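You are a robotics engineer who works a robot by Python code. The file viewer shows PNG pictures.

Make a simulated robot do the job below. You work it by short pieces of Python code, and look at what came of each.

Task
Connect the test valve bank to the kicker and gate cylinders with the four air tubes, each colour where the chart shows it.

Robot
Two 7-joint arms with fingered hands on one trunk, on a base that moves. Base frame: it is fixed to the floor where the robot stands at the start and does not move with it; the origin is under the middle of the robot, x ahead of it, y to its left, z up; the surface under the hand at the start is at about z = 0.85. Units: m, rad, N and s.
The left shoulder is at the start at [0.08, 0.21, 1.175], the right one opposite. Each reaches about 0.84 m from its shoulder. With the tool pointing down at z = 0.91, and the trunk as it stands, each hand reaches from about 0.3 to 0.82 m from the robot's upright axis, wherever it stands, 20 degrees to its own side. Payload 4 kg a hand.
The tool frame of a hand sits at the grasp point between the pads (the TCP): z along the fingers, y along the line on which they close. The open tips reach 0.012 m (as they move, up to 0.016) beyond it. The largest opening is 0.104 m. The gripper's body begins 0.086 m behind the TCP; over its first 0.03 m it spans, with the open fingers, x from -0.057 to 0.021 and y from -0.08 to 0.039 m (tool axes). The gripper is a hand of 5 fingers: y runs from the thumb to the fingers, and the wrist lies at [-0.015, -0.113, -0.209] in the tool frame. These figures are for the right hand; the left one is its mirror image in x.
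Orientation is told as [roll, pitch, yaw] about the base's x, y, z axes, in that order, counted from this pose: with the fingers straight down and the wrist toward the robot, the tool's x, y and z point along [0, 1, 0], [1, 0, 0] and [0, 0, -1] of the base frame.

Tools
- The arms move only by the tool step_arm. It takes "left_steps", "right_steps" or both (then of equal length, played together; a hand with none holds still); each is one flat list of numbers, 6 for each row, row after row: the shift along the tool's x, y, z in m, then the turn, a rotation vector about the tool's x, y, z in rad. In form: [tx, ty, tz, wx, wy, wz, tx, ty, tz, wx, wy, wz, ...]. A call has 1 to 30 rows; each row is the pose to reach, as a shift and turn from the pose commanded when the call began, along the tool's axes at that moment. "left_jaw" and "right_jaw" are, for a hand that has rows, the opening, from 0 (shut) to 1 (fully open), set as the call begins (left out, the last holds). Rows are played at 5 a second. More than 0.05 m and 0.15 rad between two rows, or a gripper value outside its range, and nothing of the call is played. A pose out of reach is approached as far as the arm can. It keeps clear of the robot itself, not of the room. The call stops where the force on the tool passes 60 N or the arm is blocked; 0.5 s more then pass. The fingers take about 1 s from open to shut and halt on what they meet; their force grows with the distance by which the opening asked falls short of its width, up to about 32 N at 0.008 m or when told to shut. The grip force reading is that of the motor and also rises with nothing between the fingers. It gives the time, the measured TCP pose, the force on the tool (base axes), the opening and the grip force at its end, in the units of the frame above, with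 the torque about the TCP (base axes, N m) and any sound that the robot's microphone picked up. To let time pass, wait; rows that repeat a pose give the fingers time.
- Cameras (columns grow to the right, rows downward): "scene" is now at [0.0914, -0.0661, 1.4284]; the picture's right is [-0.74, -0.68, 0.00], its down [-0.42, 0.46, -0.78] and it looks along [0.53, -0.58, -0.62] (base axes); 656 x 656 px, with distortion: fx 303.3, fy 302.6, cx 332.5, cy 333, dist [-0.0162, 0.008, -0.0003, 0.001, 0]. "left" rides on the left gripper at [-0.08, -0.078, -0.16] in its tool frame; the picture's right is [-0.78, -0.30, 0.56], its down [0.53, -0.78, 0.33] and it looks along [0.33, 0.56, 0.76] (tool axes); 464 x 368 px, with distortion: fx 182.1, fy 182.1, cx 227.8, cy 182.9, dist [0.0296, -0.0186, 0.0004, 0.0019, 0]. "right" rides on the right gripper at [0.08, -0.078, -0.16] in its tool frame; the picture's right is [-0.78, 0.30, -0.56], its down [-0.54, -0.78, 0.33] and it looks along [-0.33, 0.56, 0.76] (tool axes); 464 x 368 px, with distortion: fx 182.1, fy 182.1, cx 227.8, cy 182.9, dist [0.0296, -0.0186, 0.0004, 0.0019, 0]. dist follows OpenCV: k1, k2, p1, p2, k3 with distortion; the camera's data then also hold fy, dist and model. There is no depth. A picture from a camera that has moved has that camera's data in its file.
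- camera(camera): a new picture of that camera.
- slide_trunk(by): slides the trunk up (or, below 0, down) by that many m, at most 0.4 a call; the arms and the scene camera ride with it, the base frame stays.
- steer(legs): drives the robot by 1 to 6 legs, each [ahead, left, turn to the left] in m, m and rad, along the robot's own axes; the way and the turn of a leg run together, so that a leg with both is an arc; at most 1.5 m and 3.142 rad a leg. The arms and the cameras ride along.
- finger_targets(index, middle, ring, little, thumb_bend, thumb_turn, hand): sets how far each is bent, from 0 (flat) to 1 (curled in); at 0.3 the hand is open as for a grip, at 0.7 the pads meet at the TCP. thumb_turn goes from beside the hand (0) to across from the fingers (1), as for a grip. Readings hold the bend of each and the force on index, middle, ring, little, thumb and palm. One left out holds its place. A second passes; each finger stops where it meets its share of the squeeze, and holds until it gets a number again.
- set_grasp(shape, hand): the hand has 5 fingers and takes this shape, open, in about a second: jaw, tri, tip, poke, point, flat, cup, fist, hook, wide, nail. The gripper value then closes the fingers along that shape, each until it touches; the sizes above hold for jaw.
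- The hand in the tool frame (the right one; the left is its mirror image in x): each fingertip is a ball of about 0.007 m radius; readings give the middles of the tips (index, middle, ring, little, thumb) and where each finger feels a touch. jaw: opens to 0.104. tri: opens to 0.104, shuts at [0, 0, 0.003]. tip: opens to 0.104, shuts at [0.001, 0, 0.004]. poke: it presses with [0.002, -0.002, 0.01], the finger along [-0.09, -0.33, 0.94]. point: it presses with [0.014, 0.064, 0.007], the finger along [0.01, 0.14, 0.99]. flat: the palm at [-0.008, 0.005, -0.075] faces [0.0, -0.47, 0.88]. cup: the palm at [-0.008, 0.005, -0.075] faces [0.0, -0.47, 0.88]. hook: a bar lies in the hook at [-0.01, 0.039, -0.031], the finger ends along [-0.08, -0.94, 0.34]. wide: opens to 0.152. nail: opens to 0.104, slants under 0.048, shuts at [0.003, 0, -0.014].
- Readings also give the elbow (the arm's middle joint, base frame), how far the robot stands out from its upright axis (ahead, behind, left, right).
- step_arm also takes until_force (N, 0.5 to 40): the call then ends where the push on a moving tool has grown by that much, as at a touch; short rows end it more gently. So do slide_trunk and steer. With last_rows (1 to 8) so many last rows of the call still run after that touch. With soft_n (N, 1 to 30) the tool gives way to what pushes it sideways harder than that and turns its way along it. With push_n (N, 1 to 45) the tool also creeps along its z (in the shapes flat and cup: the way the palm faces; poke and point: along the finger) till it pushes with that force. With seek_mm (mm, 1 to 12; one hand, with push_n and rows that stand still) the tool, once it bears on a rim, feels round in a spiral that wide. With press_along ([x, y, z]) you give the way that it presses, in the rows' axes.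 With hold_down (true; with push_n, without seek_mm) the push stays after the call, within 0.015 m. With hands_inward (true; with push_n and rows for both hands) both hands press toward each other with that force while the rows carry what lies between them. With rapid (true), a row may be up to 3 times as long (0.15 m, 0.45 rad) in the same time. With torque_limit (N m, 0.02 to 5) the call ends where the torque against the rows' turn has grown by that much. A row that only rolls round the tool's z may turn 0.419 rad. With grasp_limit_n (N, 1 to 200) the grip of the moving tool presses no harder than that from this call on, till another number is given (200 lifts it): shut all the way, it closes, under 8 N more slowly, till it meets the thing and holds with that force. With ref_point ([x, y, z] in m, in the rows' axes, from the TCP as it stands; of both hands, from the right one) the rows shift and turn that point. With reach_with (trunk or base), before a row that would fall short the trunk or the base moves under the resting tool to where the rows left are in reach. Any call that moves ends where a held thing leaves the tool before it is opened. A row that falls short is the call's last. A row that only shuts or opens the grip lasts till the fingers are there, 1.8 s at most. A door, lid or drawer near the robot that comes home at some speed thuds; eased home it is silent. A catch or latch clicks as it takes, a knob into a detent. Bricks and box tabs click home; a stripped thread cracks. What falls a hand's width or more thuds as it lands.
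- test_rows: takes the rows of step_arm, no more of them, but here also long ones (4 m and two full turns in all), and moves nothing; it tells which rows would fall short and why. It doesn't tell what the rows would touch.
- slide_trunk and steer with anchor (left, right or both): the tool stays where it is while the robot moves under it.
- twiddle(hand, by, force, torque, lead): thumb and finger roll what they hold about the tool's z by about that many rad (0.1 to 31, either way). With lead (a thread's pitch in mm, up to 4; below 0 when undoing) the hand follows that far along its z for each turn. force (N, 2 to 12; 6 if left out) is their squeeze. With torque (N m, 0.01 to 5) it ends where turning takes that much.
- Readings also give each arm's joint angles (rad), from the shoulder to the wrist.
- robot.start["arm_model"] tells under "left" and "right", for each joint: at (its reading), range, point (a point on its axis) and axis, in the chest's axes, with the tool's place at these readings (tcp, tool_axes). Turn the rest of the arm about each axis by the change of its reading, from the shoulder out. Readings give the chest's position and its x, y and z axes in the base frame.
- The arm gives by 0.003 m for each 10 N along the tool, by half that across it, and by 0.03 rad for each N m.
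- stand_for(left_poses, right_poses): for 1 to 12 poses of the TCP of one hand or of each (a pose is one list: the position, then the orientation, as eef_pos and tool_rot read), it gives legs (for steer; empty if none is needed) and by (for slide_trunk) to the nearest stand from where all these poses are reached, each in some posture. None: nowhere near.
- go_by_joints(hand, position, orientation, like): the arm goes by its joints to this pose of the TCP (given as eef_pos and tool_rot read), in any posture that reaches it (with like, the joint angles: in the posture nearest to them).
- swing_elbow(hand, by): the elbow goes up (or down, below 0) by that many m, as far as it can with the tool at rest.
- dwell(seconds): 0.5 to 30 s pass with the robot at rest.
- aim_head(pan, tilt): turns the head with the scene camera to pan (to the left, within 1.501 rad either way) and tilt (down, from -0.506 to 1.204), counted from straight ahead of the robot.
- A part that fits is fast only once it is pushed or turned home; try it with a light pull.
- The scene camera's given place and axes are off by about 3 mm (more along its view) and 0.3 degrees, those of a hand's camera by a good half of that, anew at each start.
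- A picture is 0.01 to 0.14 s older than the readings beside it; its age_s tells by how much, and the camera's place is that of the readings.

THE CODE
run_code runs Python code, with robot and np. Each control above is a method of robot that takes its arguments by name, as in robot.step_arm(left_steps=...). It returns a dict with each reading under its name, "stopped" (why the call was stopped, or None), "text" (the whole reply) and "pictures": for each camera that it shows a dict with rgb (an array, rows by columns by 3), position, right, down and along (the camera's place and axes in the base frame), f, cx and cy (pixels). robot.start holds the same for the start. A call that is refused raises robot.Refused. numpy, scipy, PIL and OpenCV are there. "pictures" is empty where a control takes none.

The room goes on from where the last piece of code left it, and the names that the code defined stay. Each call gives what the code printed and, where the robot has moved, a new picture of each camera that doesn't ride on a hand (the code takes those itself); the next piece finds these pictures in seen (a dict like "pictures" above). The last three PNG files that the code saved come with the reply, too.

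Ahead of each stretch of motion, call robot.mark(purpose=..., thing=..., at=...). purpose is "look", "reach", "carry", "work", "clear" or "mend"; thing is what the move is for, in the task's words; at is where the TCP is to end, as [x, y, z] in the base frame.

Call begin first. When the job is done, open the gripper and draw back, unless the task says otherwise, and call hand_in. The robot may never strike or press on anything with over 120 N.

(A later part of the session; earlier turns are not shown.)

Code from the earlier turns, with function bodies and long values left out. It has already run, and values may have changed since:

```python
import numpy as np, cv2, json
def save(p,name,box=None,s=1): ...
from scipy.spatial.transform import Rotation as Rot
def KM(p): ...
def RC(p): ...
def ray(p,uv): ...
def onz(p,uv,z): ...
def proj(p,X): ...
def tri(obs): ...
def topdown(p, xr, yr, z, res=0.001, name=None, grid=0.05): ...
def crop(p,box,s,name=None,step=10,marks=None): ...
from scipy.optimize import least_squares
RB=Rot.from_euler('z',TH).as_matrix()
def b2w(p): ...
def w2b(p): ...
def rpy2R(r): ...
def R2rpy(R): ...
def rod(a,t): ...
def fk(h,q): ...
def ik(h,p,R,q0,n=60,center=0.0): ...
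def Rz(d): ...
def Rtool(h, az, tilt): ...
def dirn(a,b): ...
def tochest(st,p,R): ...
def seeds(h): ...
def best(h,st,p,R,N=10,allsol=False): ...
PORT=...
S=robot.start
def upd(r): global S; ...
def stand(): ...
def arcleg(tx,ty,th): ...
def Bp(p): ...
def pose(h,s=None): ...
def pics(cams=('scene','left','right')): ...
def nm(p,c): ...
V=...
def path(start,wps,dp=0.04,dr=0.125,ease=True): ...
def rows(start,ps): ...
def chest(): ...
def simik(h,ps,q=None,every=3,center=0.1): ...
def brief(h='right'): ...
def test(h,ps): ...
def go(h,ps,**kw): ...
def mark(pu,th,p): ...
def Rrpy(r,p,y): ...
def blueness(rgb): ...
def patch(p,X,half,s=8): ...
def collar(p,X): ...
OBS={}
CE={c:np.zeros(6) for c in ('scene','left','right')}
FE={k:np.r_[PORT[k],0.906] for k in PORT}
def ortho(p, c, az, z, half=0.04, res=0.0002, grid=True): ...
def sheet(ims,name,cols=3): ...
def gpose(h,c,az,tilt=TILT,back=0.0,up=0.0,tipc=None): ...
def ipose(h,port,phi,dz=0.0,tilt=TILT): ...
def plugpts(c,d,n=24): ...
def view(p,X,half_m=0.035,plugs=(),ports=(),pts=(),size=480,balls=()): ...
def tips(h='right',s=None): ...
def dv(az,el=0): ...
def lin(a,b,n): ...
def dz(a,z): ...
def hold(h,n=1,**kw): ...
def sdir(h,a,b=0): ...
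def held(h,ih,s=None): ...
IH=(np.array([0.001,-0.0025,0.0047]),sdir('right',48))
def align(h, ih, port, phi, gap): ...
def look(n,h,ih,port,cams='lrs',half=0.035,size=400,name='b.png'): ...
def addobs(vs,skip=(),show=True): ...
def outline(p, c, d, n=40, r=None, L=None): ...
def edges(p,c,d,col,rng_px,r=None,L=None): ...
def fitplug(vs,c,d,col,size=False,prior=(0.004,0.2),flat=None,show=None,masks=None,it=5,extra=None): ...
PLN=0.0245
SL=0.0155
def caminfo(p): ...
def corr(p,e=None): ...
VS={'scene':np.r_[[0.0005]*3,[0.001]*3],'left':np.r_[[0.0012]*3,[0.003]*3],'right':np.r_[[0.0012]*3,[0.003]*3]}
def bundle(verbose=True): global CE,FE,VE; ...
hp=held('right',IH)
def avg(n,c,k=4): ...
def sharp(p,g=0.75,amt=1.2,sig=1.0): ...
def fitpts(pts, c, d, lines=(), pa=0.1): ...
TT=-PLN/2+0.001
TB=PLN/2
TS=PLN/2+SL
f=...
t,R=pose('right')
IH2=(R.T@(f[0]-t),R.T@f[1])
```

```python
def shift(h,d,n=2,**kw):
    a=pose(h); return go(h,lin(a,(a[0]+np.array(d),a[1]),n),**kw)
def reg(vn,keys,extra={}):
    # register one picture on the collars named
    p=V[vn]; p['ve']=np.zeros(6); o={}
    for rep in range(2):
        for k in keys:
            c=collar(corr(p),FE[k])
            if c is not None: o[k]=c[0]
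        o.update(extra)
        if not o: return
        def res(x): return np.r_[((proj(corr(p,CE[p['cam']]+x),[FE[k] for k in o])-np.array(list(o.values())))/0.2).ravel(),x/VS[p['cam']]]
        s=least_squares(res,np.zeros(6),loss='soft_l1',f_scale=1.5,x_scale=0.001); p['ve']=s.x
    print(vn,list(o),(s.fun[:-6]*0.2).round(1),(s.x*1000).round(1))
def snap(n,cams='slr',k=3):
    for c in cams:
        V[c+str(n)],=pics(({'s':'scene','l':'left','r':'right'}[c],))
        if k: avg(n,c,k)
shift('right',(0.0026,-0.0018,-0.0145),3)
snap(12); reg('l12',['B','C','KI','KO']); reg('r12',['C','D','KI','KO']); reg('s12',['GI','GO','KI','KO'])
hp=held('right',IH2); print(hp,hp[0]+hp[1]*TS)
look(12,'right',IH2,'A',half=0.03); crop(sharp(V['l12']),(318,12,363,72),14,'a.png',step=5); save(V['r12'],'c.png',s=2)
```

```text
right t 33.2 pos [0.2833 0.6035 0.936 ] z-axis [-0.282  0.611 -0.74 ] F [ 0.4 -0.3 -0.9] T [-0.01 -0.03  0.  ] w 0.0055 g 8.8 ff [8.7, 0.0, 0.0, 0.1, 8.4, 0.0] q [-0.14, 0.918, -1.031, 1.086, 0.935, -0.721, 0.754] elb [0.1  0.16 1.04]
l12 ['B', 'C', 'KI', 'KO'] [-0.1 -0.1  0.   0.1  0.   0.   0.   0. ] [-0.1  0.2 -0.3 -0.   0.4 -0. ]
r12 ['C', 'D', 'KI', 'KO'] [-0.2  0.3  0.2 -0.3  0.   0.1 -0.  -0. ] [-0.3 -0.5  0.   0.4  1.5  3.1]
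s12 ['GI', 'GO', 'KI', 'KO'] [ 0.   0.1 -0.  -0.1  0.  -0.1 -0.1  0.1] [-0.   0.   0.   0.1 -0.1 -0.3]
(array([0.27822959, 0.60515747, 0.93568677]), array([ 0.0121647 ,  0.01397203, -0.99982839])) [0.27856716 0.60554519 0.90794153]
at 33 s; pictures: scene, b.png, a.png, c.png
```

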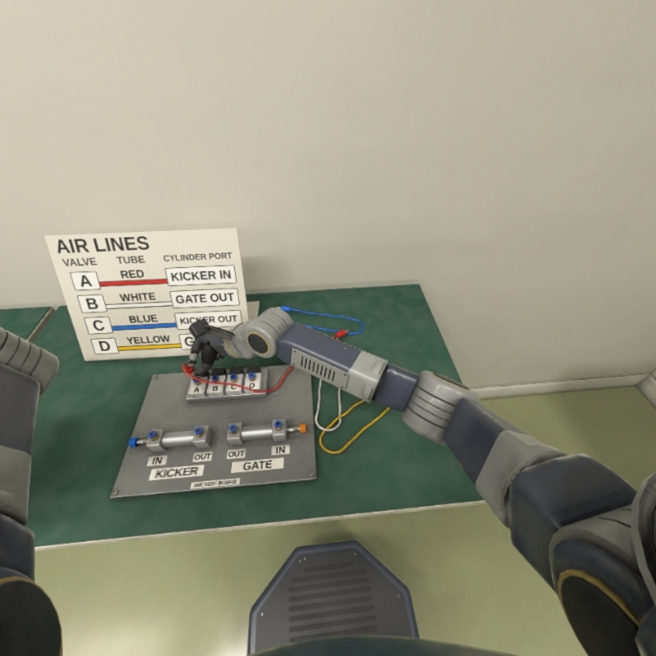

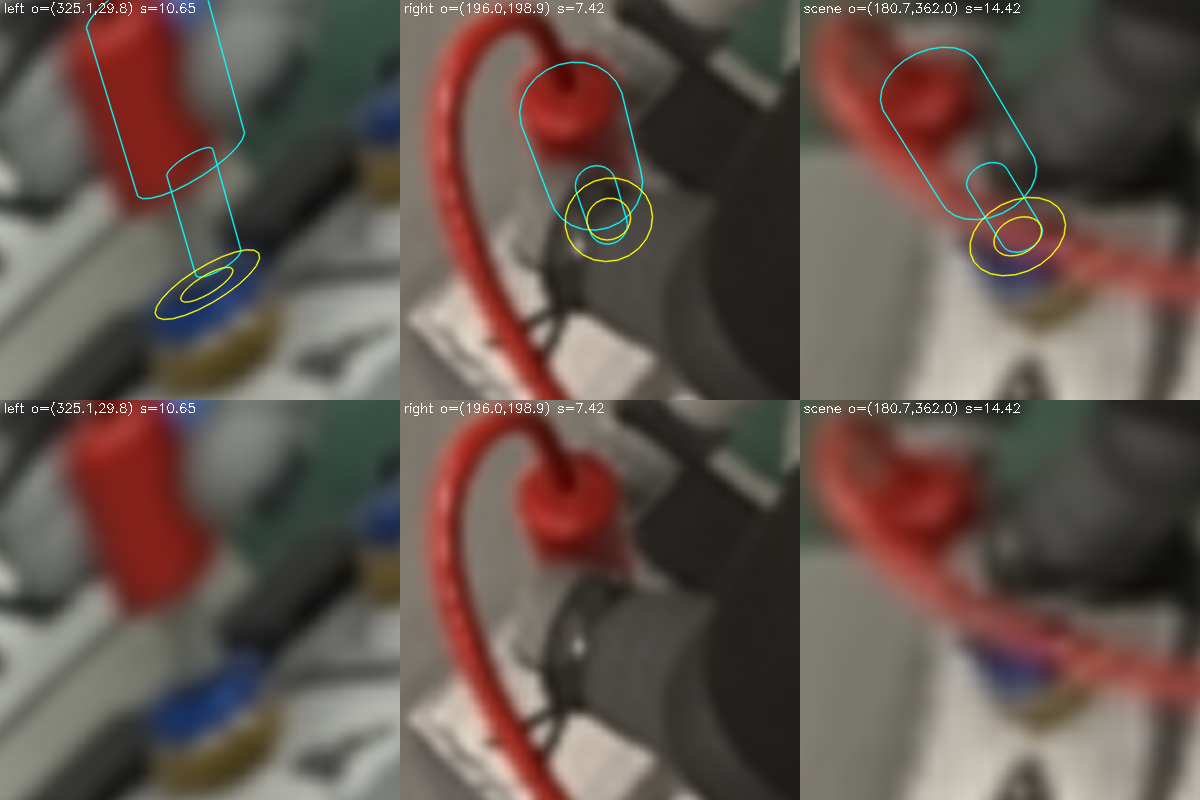

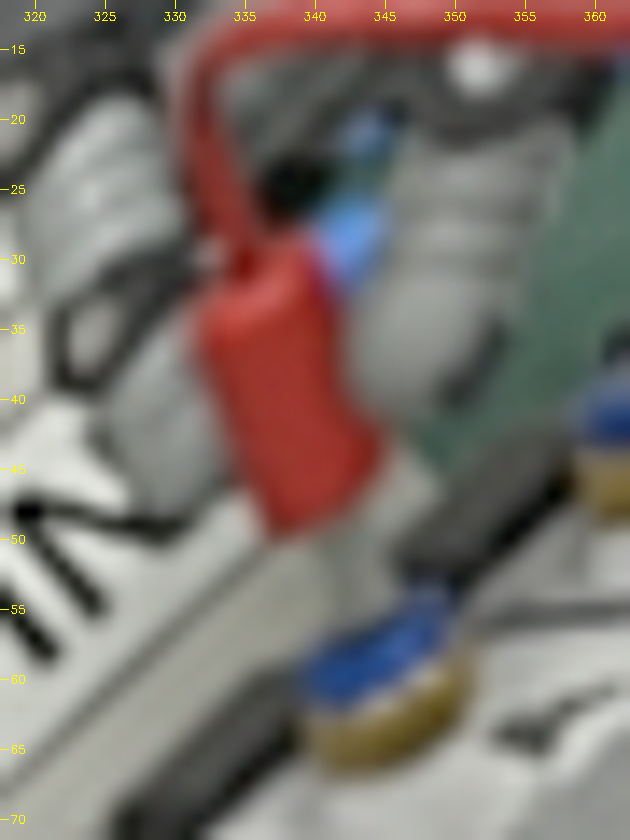

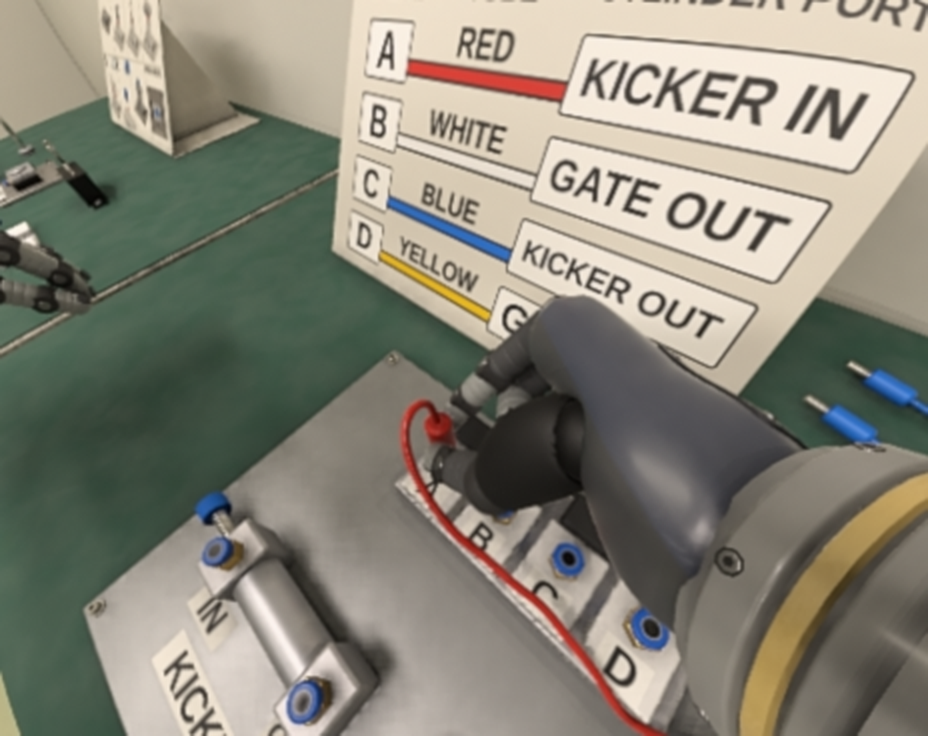

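```python
f=fitpts([('r12',TT,(218.5,211.8)),('l12',TT,(335.8,31.8)),('s12',TT,(189.4,368.8)),('l12',TB,(340.3,47.0))],*hp,lines=[('r12',(221,220.5)),('l12',(343.2,54.5))])
print(f,'tip',f[0]+f[1]*TS,FE['A'])
print(corr(V['r12'])['position']-corr(V['r10'])['position'],V['r12']['position']-V['r10']['position'])
```

```text
res [-0.1 -0.1  0.6  0.2 -0.5 -0.9  0.5  0.1  0.1 -0.3]
(array([0.27970272, 0.60791518, 0.93496671]), array([ 0.00794754,  0.0223154 , -0.99971939])) tip [0.27992326 0.60853444 0.90722449] [0.27993152 0.6071274  0.90374744]
[ 0.00266642 -0.00089762 -0.01491284] [ 0.00231045 -0.00031911 -0.0149    ]
at 33 s; pictures: none, as the robot has not moved
```

```python
def feed(h,dxy,depth,step=0.0015,**kw):
    a=pose(h); b=(a[0]+[dxy[0],dxy[1],-0.0005],a[1]); n=int(np.ceil(depth/step))
    z0=a[0][2]; r=go(h,([b] if np.any(dxy) else [])+lin(b,dz(b,-depth),n),**kw); print('sunk',round(z0-pose(h)[0][2],4),S.get(h+'_touch')); return r
mark('work','red air tube into valve A',pose('right')[0]-[0,0,0.017])
feed('right',(0,-0.0009),0.018,until_force=4)
snap(13); 
for c in 'ls': V[c+'13']['ve']=V[c+'12']['ve']
crop(sharp(V['l13']),(318,12,363,72),14,'a.png',step=5);crop(sharp(V['r13']),(198,192,243,242),16,'b.png',step=5)
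```

```text
STOPPED: stopped in row 9 (right hand): the force on the tool changed by as much as was asked; the commanded pose now lies on the row's line, as far along as the tool got
right t 35.4 pos [0.2844 0.603  0.9267] z-axis [-0.282  0.611 -0.74 ] F [0.6 1.  0.2] T [ 0.01  0.02 -0.02] w 0.0048 g 20.4 ff [19.7, 0.1, 0.0, 0.0, 18.7, 0.0] q [-0.14, 0.904, -1.031, 1.075, 0.939, -0.707, 0.737] elb [0.09 0.16 1.04]
sunk 0.0093 [[0.0006, 0.0045, 0.0036], None, None, None, [0.0009, -0.009, 0.0042]]
at 35 s; pictures: scene, a.png, b.png
```

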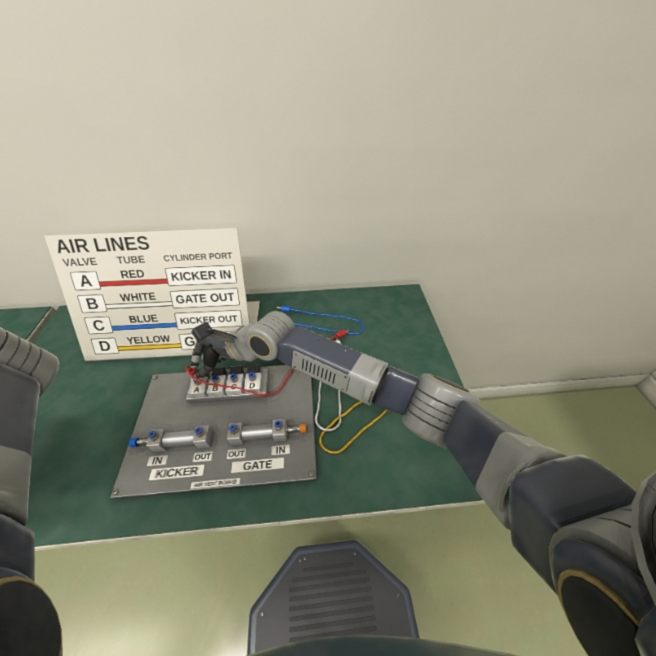

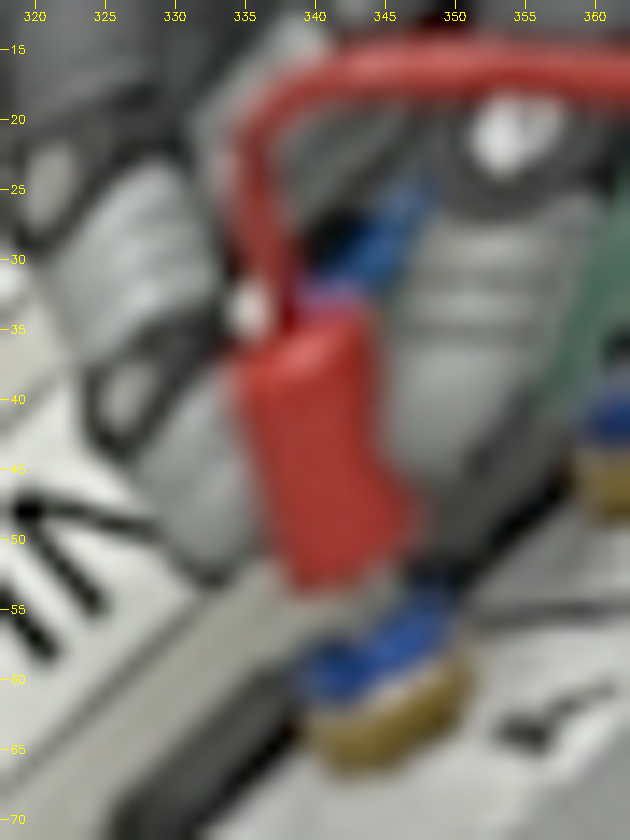

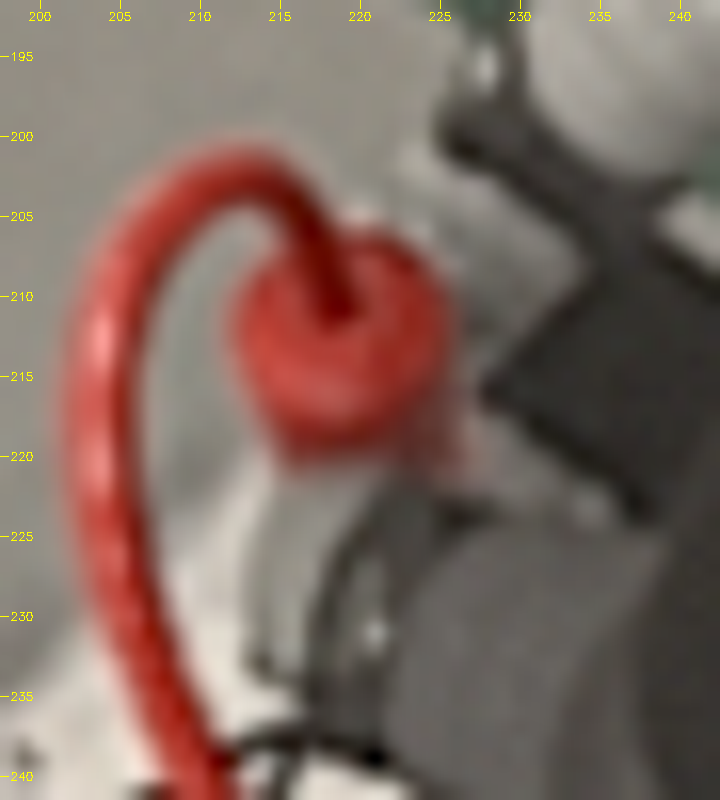

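```python
feed('right',(0.0005,0.0007),0.014,step=0.001,until_force=16)
snap(14); 
for c in 'ls': V[c+'14']['ve']=V[c+'12']['ve']
crop(sharp(V['l14']),(318,12,363,72),14,'a.png',step=5);crop(sharp(V['r14']),(198,192,243,242),16,'b.png',step=5)
```

```text
right t 38.8 pos [0.2861 0.6035 0.9226] z-axis [-0.281  0.621 -0.732] F [-2.6 -3.7 15.5] T [0.04 0.05 0.08] w 0.0057 g 19.9 ff [18.4, 0.0, 0.0, 0.1, 23.6, 0.1] q [-0.148, 0.895, -1.023, 1.044, 0.965, -0.675, 0.695] elb [0.09 0.16 1.04]
sunk 0.0041 [[0.0032, 0.0047, 0.0045], None, None, None, [0.0029, -0.0088, 0.0047]]
at 39 s; pictures: scene, a.png, b.png
```

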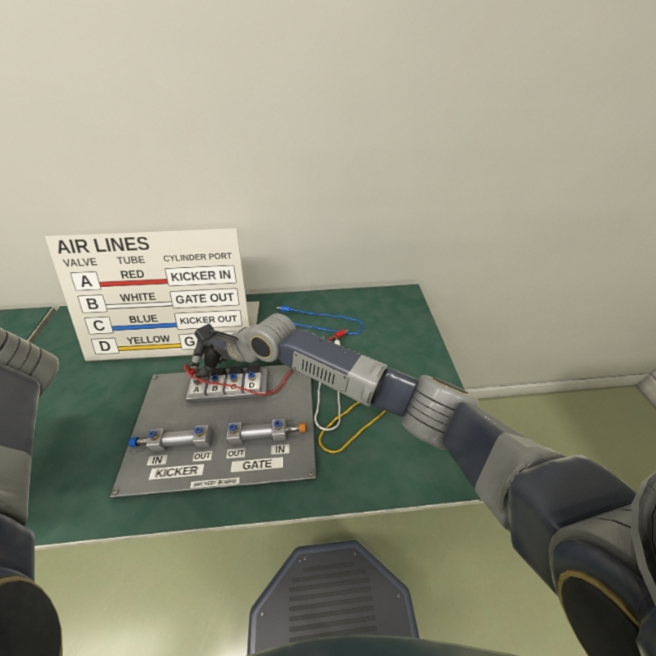

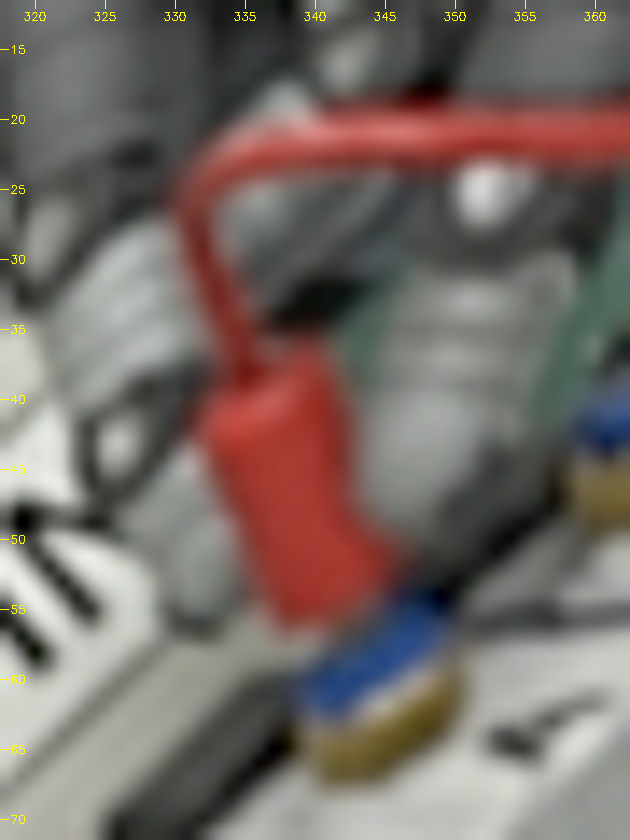

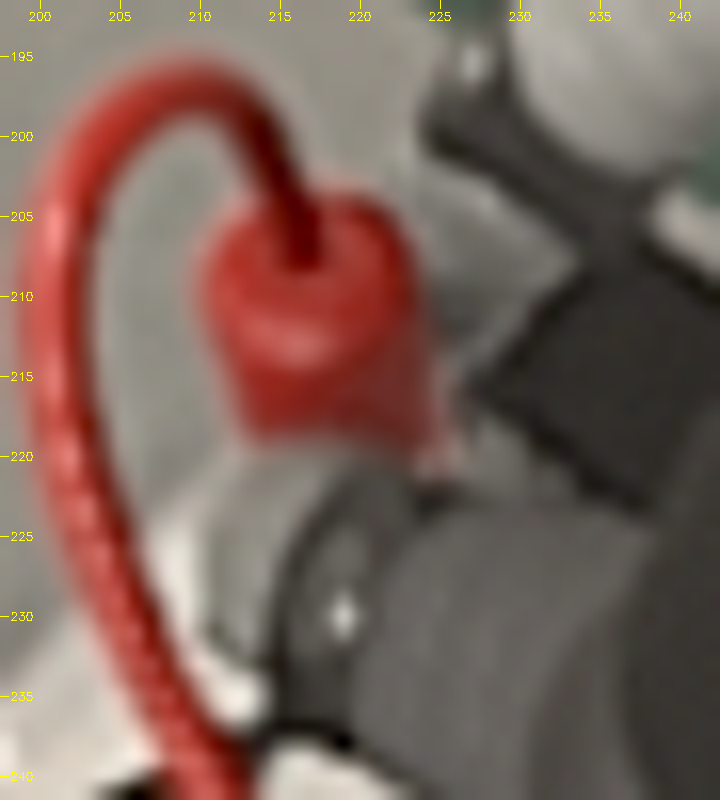

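```python
shift('right',(-0.0014,-0.0019,-0.004),4,grasp_limit_n=30); print(S.get('right_touch')); print(S['text'])
snap(15); 
crop(sharp(V['l15']),(318,12,363,72),14,'a.png',step=5);crop(sharp(V['r15']),(198,192,243,242),16,'b.png',step=5)
```

```text
right t 39.8 pos [0.2857 0.6026 0.9165] z-axis [-0.28   0.62  -0.733] F [-0.3 -2.3 12.8] T [0.07 0.02 0.  ] w 0.0043 g 29.9 ff [29.0, 0.0, 0.0, 0.1, 30.1, 0.0] q [-0.147, 0.885, -1.025, 1.045, 0.956, -0.668, 0.695] elb [0.09 0.16 1.03]
[[0.0024, 0.005, 0.0044], None, None, None, [0.0021, -0.0077, 0.0037]]
t: 39.8
left_eef_pos: [1.2112, -0.5849, 0.9398]
left_tool_rot: [0.001, -0.348, -2.238]
left_wrist_force: [0.9, 0.1, 0.2]
left_wrist_torque: [-0.02, 0.01, 0.02]
left_gripper_width: 0.1036
left_grasp_force: 0.0
left_shape: jaw
left_bend: [0.3, 0.3, 0.3, 0.3, 0.3, 0.97]
left_finger forces: [0.0, 0.0, 0.1, 0.0, 0.1, 0.0]
left_fingertips: [[-0.0056, 0.0581, 0.0026], [0.0115, 0.0594, 0.0039], [0.0276, 0.0597, -0.0007], [0.0429, 0.057, -0.019], [0.0, -0.059, 0.002]]
left_joint angles: [0.592, 1.398, 1.868, 1.44, -0.721, -1.974, -2.314]
left_elbow: [1.0502, -0.5054, 1.1927]
right_eef_pos: [0.8837, -0.6172, 0.9165]
right_tool_rot: [0.748, -0.009, -1.54]
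right_wrist_force: [-2.0, 1.2, 12.8]
right_wrist_torque: [-0.01, -0.07, 0.0]
right_gripper_width: 0.0043
right_grasp_force: 29.9
right_shape: tip
right_bend: [0.68, 1.0, 1.0, 1.0, 0.65, 1.0]
right_finger forces: [29.0, 0.0, 0.0, 0.1, 30.1, 0.0]
right_fingertips: [[0.0024, 0.0086, 0.0042], [-0.0092, -0.0021, -0.0594], [-0.0251, -0.0038, -0.0649], [-0.0377, -0.0056, -0.0711], [0.0018, -0.0134, 0.0025]]
right_touch: [[0.0024, 0.005, 0.0044], -, -, -, [0.0021, -0.0077, 0.0037]]
right_joint angles: [-0.147, 0.885, -1.025, 1.045, 0.956, -0.668, 0.695]
right_elbow: [0.5527, -0.2603, 1.0338]
right joints allow a turn about the tool's z of: [1.571, -0.175]
trunk travel left (down, up): [-0.609, 0.231]
robot x, y, heading: [0.8481, -0.0546, -1.965]
stands out: [0.574, 0.27, 0.656, 0.282]
chest position: [0.8491, -0.0566, 1.2342]
chest axes: [[-0.3873, -0.922, -0.0015], [0.922, -0.3873, -0.0009], [0.0002, -0.0017, 1.0]]
head pan, tilt: [-0.099, 0.852]
heard: snap
at 40 s; pictures: scene, a.png, b.png
```

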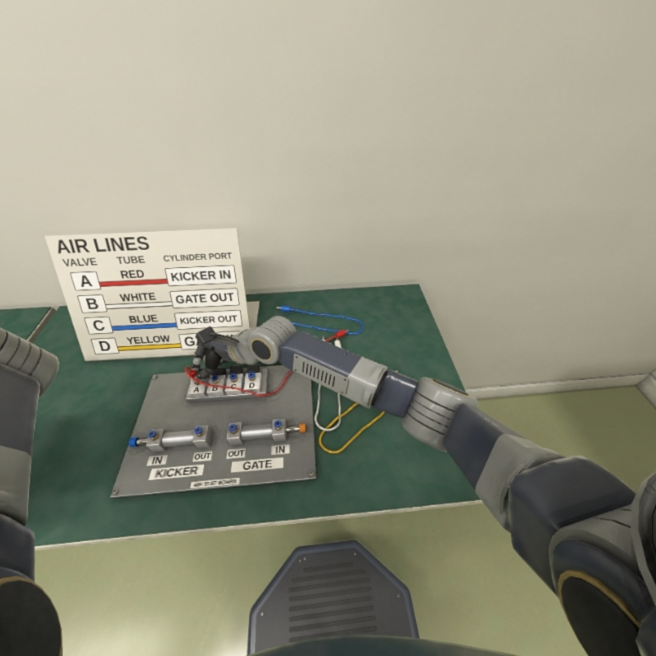

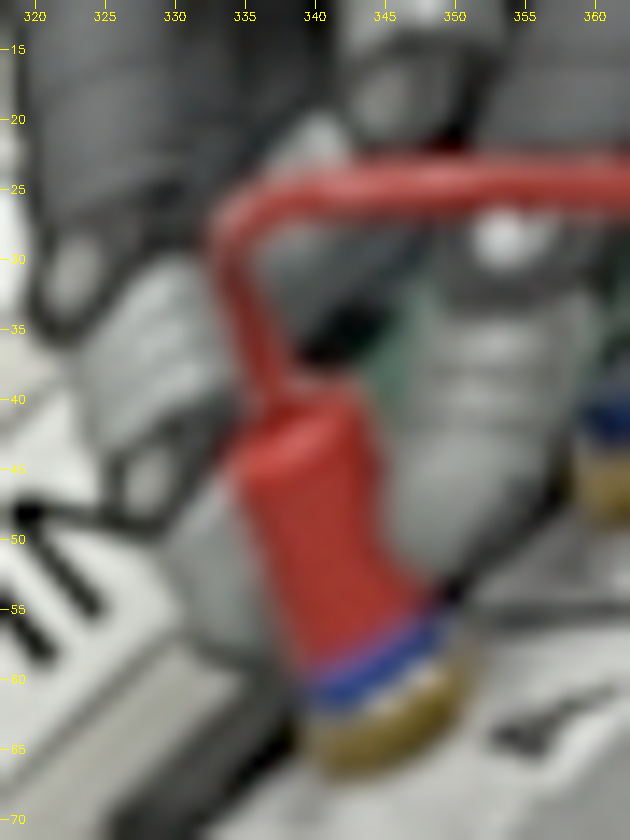

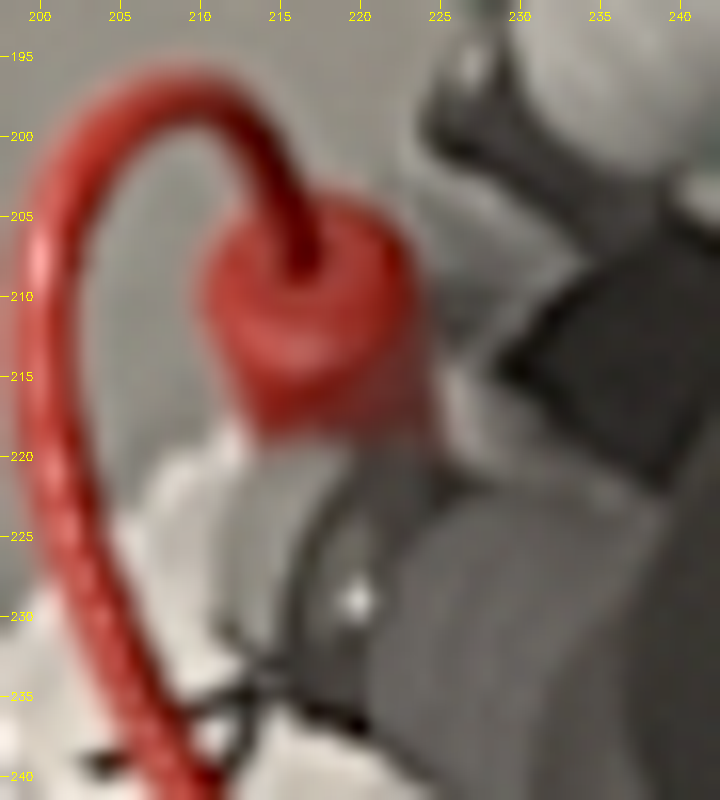

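```python
def brief(h='right'):
    p,R=pose(h)
    print(h,'t',S['t'],'pos',p.round(4),'z',R[:,2].round(3),'F',(np.array(S[h+'_wrist_force'])@RB).round(1),'w',S[h+'_gripper_width'],'g',S[h+'_grasp_force'],'ff',S[h+'_finger forces'],'q',S[h+'_joint angles'],'elb',w2b(S[h+'_elbow']).round(2),'HEARD',S.get('heard'))
    for l in S['text'].split('\n'):
        if l.split(':')[0] not in S: print('   |',l)
shift('right',(0.0008,0.0006,0.012),4); print(S.get('right_touch'))
snap(16,'l'); crop(sharp(V['l16']),(318,12,363,72),10,'a.png',step=5)
```

```text
right t 41.1 pos [0.2838 0.6033 0.9183] z [-0.282  0.608 -0.743] F [ 0.1  1.2 -1.4] w 0.0031 g 15.4 ff [16.7, 0.1, 0.0, 0.0, 15.1, 0.1] q [-0.147, 0.89, -1.023, 1.061, 0.937, -0.695, 0.719] elb [0.09 0.16 1.04] HEARD None
[[0.0019, 0.0051, 0.005], None, None, None, [0.0014, -0.0079, 0.0039]]
at 41 s; pictures: scene, a.png
```

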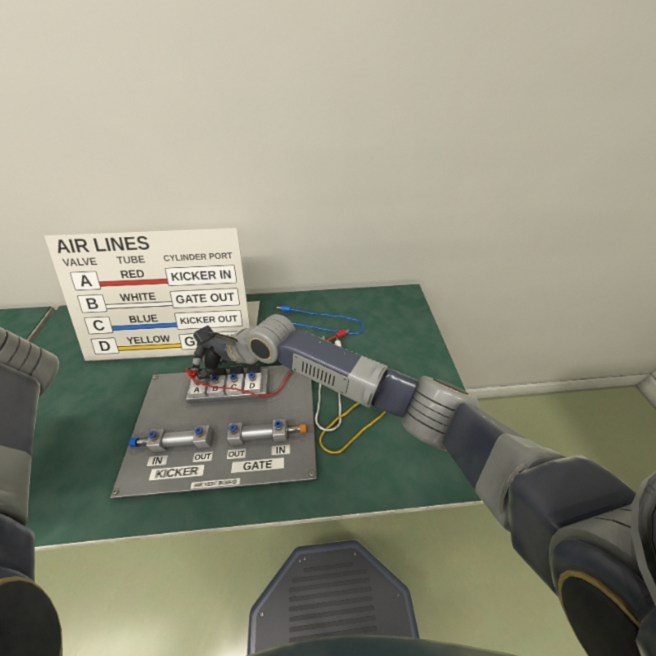

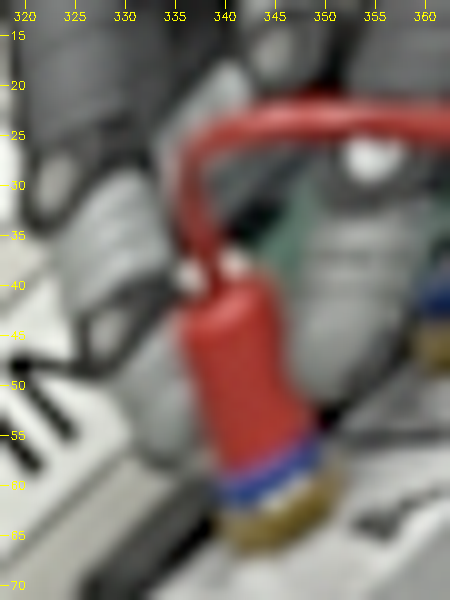

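```python
shift('right',(0.0004,0.0004,0.004),2); print(S.get('right_touch'))
snap(17,'l'); crop(sharp(V['l17']),(318,12,363,72),10,'a.png',step=5)
crop(Bp(robot.camera(camera='scene')['pictures']['scene']),(270,295,400,400),7,'b.png')
```

```text
right t 42.0 pos [0.2821 0.6041 0.9217] z [-0.283  0.607 -0.742] F [-2.4 -0.6 -8.2] w 0.0032 g 30.1 ff [22.5, 0.1, 0.1, 0.0, 24.5, 0.0] q [-0.148, 0.894, -1.023, 1.066, 0.932, -0.703, 0.73] elb [0.09 0.16 1.04] HEARD None
[[0.0008, 0.0059, 0.0045], None, None, None, [-0.0024, -0.0078, 0.0029]]
at 42 s; pictures: scene, a.png, b.png
```

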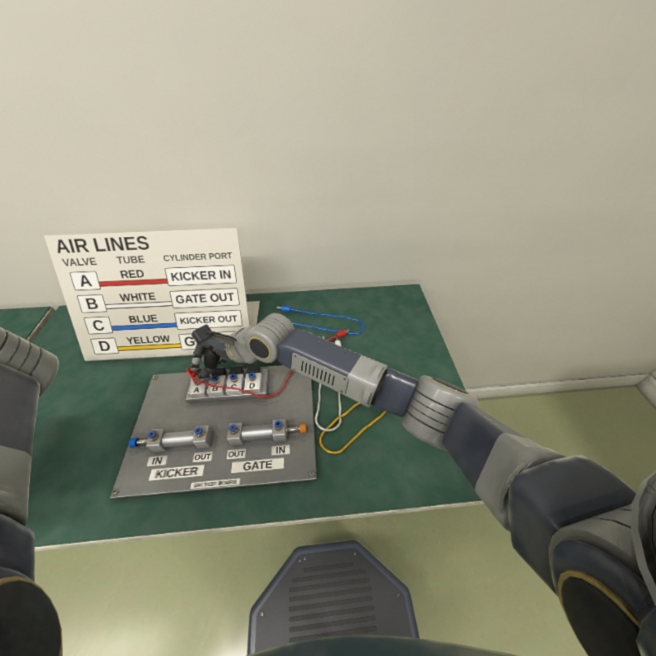

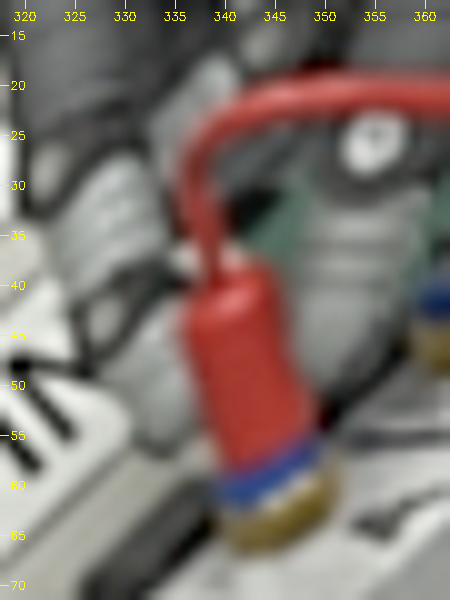

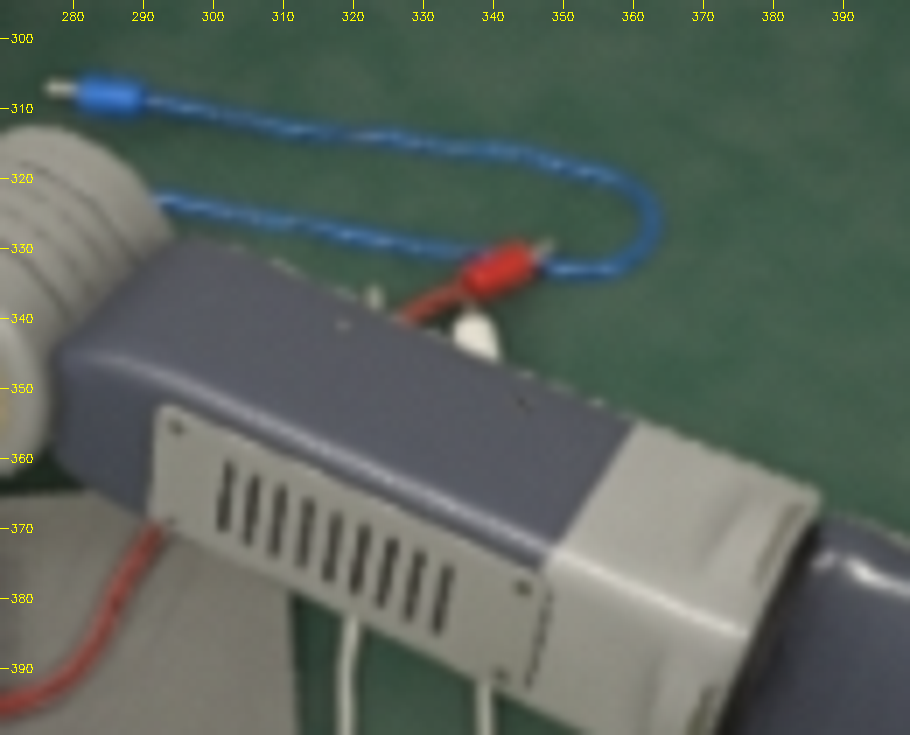

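```python
a=pose('right')
def release(h,jaw=0.28,drop=0.003):
    a=pose(h); b=dz(a,-drop)
    return go(h,[b,b,b],**{h+'_jaw':jaw})
mark('clear','red air tube',a[0]-0.04*a[1][:,2])
release('right')
a=pose('right')
tgt=(np.array([0.385,0.32,0.97]),Rtool('right',-62,15))
mark('reach','red air tube',tgt[0])
ps=path(a,[(a[0]-0.035*a[1][:,2]+[0,0,0.008],a[1]),(np.array([0.33,0.47,1.0]),Rtool('right',-63,-15)),tgt]); simik('right',ps,every=5)
go('right',ps)
snap(18,'sr'); save(V['r18'],'a.png',s=2); crop(V['s18'],(160,280,420,460),4,'b.png',step=20)
```

```text
right t 43.2 pos [0.2839 0.6042 0.9209] z [-0.283  0.609 -0.741] F [-0.3 -0.   0.9] w 0.0292 g 0.1 ff [0.0, 0.1, 0.0, 0.0, 0.0, 0.0] q [-0.15, 0.894, -1.019, 1.061, 0.935, -0.696, 0.723] elb [0.09 0.16 1.04] HEARD None
0 err 0.0000 mg 1.05 [-0.12  0.91 -1.01  1.09  0.96 -0.74  0.71] elb [0.09 0.16 1.04] wr [0.25 0.41 1.08]
5 err 0.0000 mg 0.81 [ 0.1   1.15 -1.11  1.32  0.85 -1.2   0.66] elb [0.13 0.1  1.1 ] wr [0.26 0.36 1.2 ]
10 err 0.0000 mg 0.74 [ 0.31  1.2  -1.33  1.39  0.64 -1.27  0.47] elb [0.12 0.04 1.12] wr [0.27 0.3  1.18]
right t 45.9 pos [0.3865 0.3191 0.9715] z [ 0.121 -0.232 -0.965] F [ 0.3  0.2 -0.5] w 0.0291 g 0.1 ff [0.0, 0.0, 0.0, 0.0, 0.0, 0.0] q [0.302, 1.215, -1.328, 1.388, 0.641, -1.278, 0.475] elb [0.13 0.04 1.12] HEARD None
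at 46 s; pictures: scene, a.png, b.png
```

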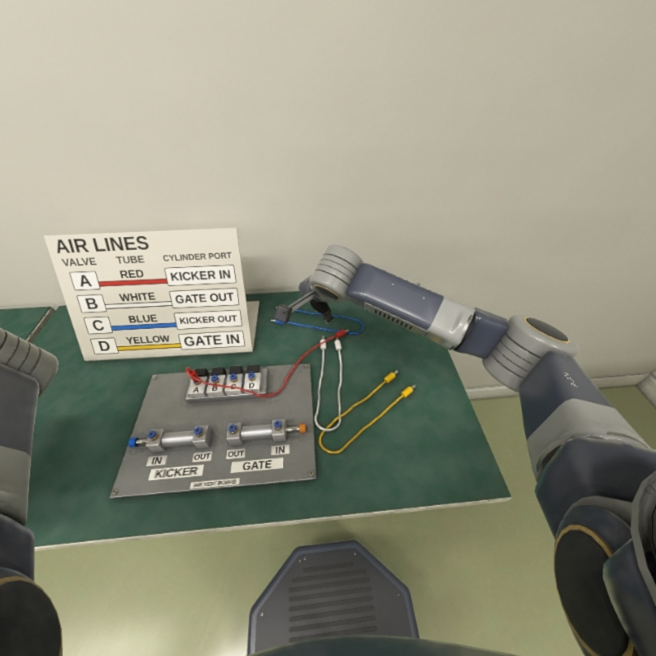

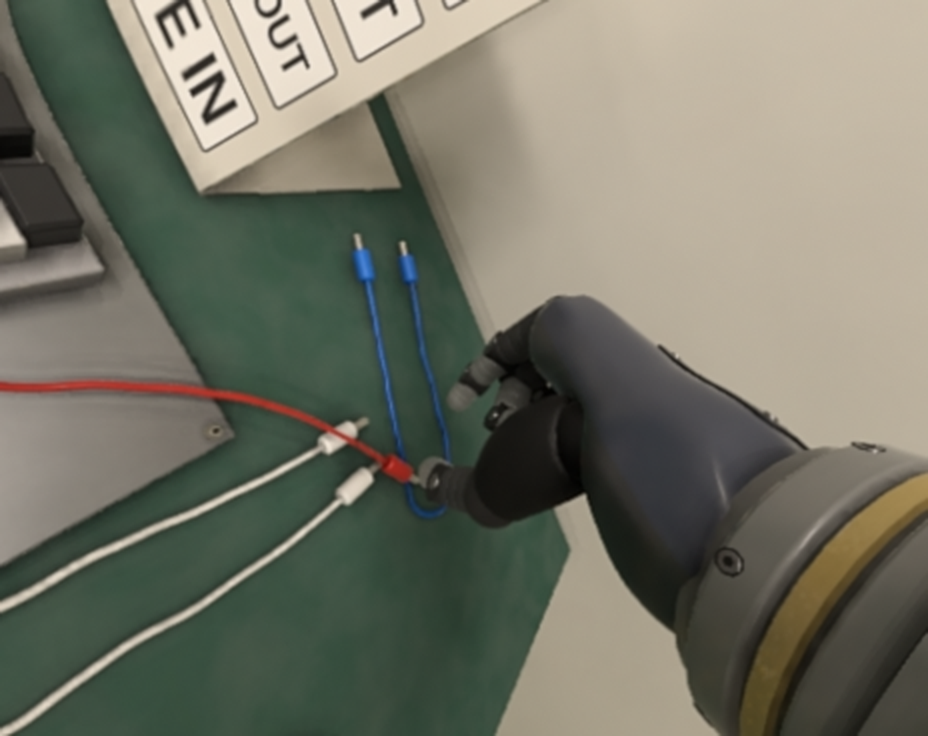

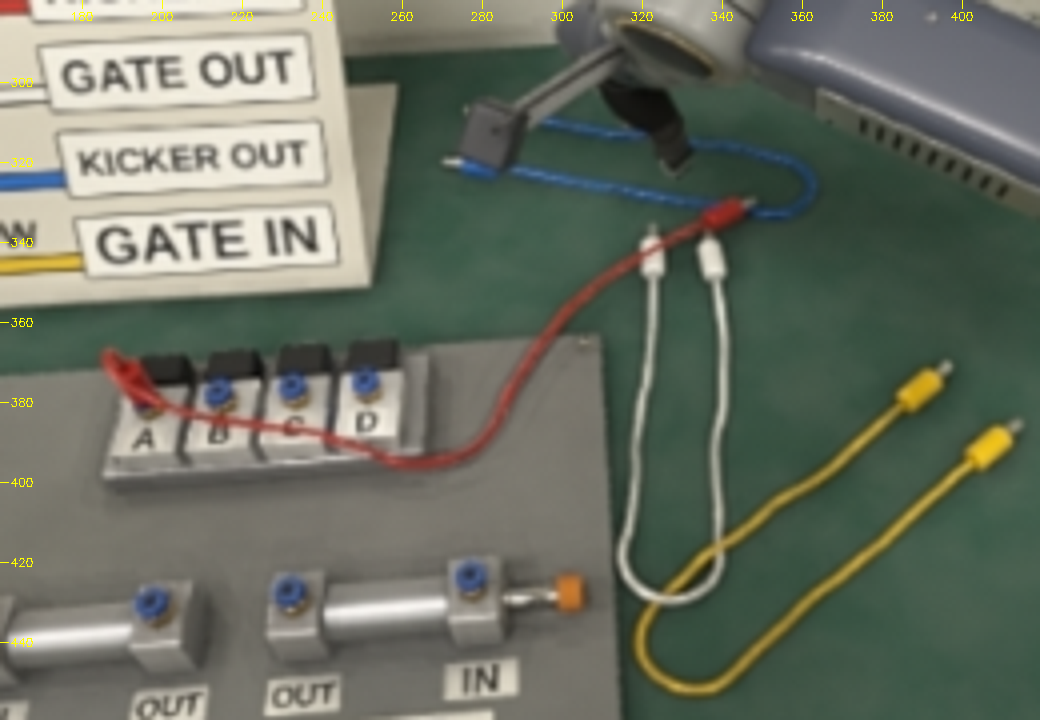

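```python
reg('s18',['GI','GO','KO','B','C','D'])
c=onz(corr(V['s18']),(340.5,332.7),0.859); print(c,tri([(corr(V['s18']),(340.5,332.7)),(corr(V['r18']),(198.7,234))]))
f=fitplug(['r18','s18'],c,dv(-62),'red',show='a.png'); print(f,np.degrees(np.arctan2(f[1][1],f[1][0])))
az=np.degrees(np.arctan2(f[1][1],f[1][0]))
sheet([ortho(V[v],f[0],az,0.856,half=0.05,res=0.0002) for v in ('r18','s18')],'b.png',2)
```

```text
s18 ['GI', 'GO', 'KO', 'B', 'C', 'D'] [-0.   0.1 -0.1  0.   0.2 -0.   0.   0.  -0.1 -0.   0.  -0.1] [ 0.   0.   0.  -0.  -0.2  0. ]
[0.42137246 0.27029969 0.859     ] (array([0.42177244, 0.27017326, 0.85887141]), [array([ 0.03, -0.08]), array([-0.15,  0.01])])
(array([0.4223744 , 0.27003718, 0.8570513 ]), array([ 0.55333068, -0.78537855, -0.277499  ])) -54.83376901052239
at 46 s; pictures: a.png, b.png
```

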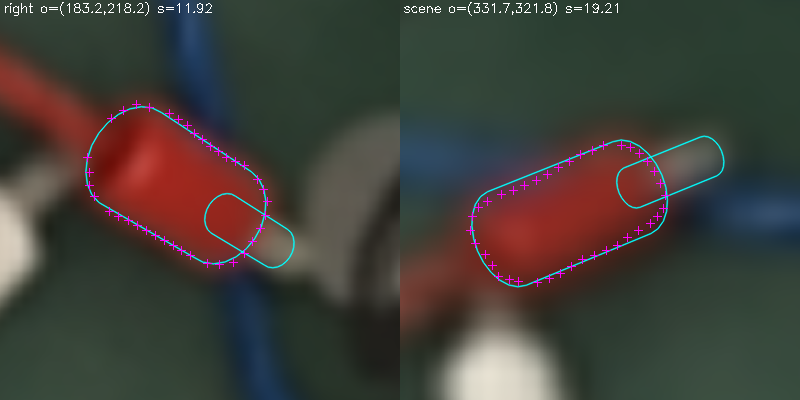

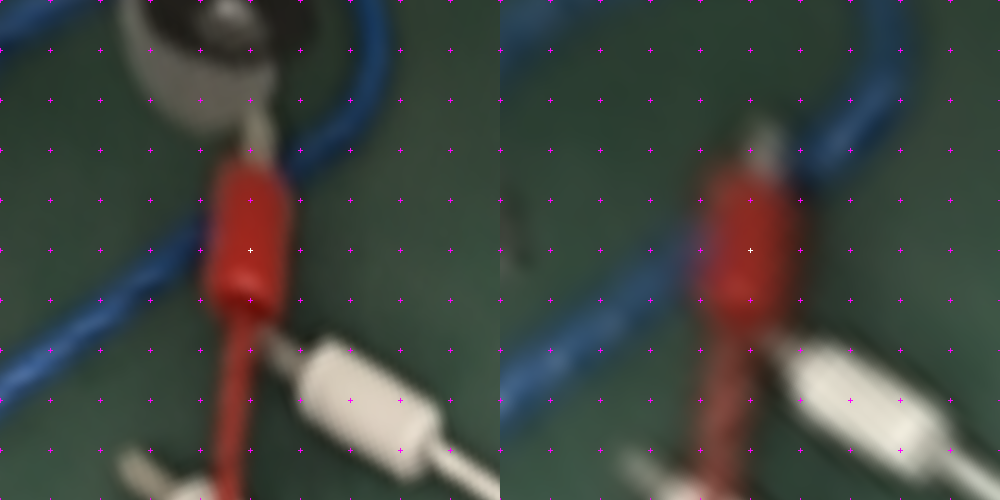

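```python
c2=np.array([0.4218,0.2702,0.860]); az2=-59
pre=gpose('right',c2,az2,back=0.018,up=0.018)
mark('reach','red air tube',gpose('right',c2,az2)[0])
go('right',path(pose('right'),[pre]))
snap(19,'sr'); save(V['r19'],'c.png',s=2)
f=fitplug(['r18','s18','r19'],c2,dv(az2),'red',show='a.png'); print(f,np.degrees(np.arctan2(f[1][1],f[1][0])))
sheet([view(sharp(V['r19']),f[0],0.045,size=600,balls=tips()),view(sharp(V['s19']),f[0],0.045,size=600,balls=tips())],'b.png',2)
```

```text
right t 47.7 pos [0.4145 0.2855 0.8937] z [ 0.386 -0.637 -0.667] F [0.8 0.4 0.1] w 0.0291 g 0.1 ff [0.1, 0.1, 0.0, 0.1, 0.0, 0.1] q [0.166, 1.141, -1.689, 1.218, 0.143, -1.265, 0.607] elb [0.13 0.08 1.11] HEARD None
(array([0.42123423, 0.27012463, 0.85884564]), array([ 0.5295635 , -0.83670063, -0.1396229 ])) -57.66951403185866
at 48 s; pictures: scene, c.png, a.png, b.png
```

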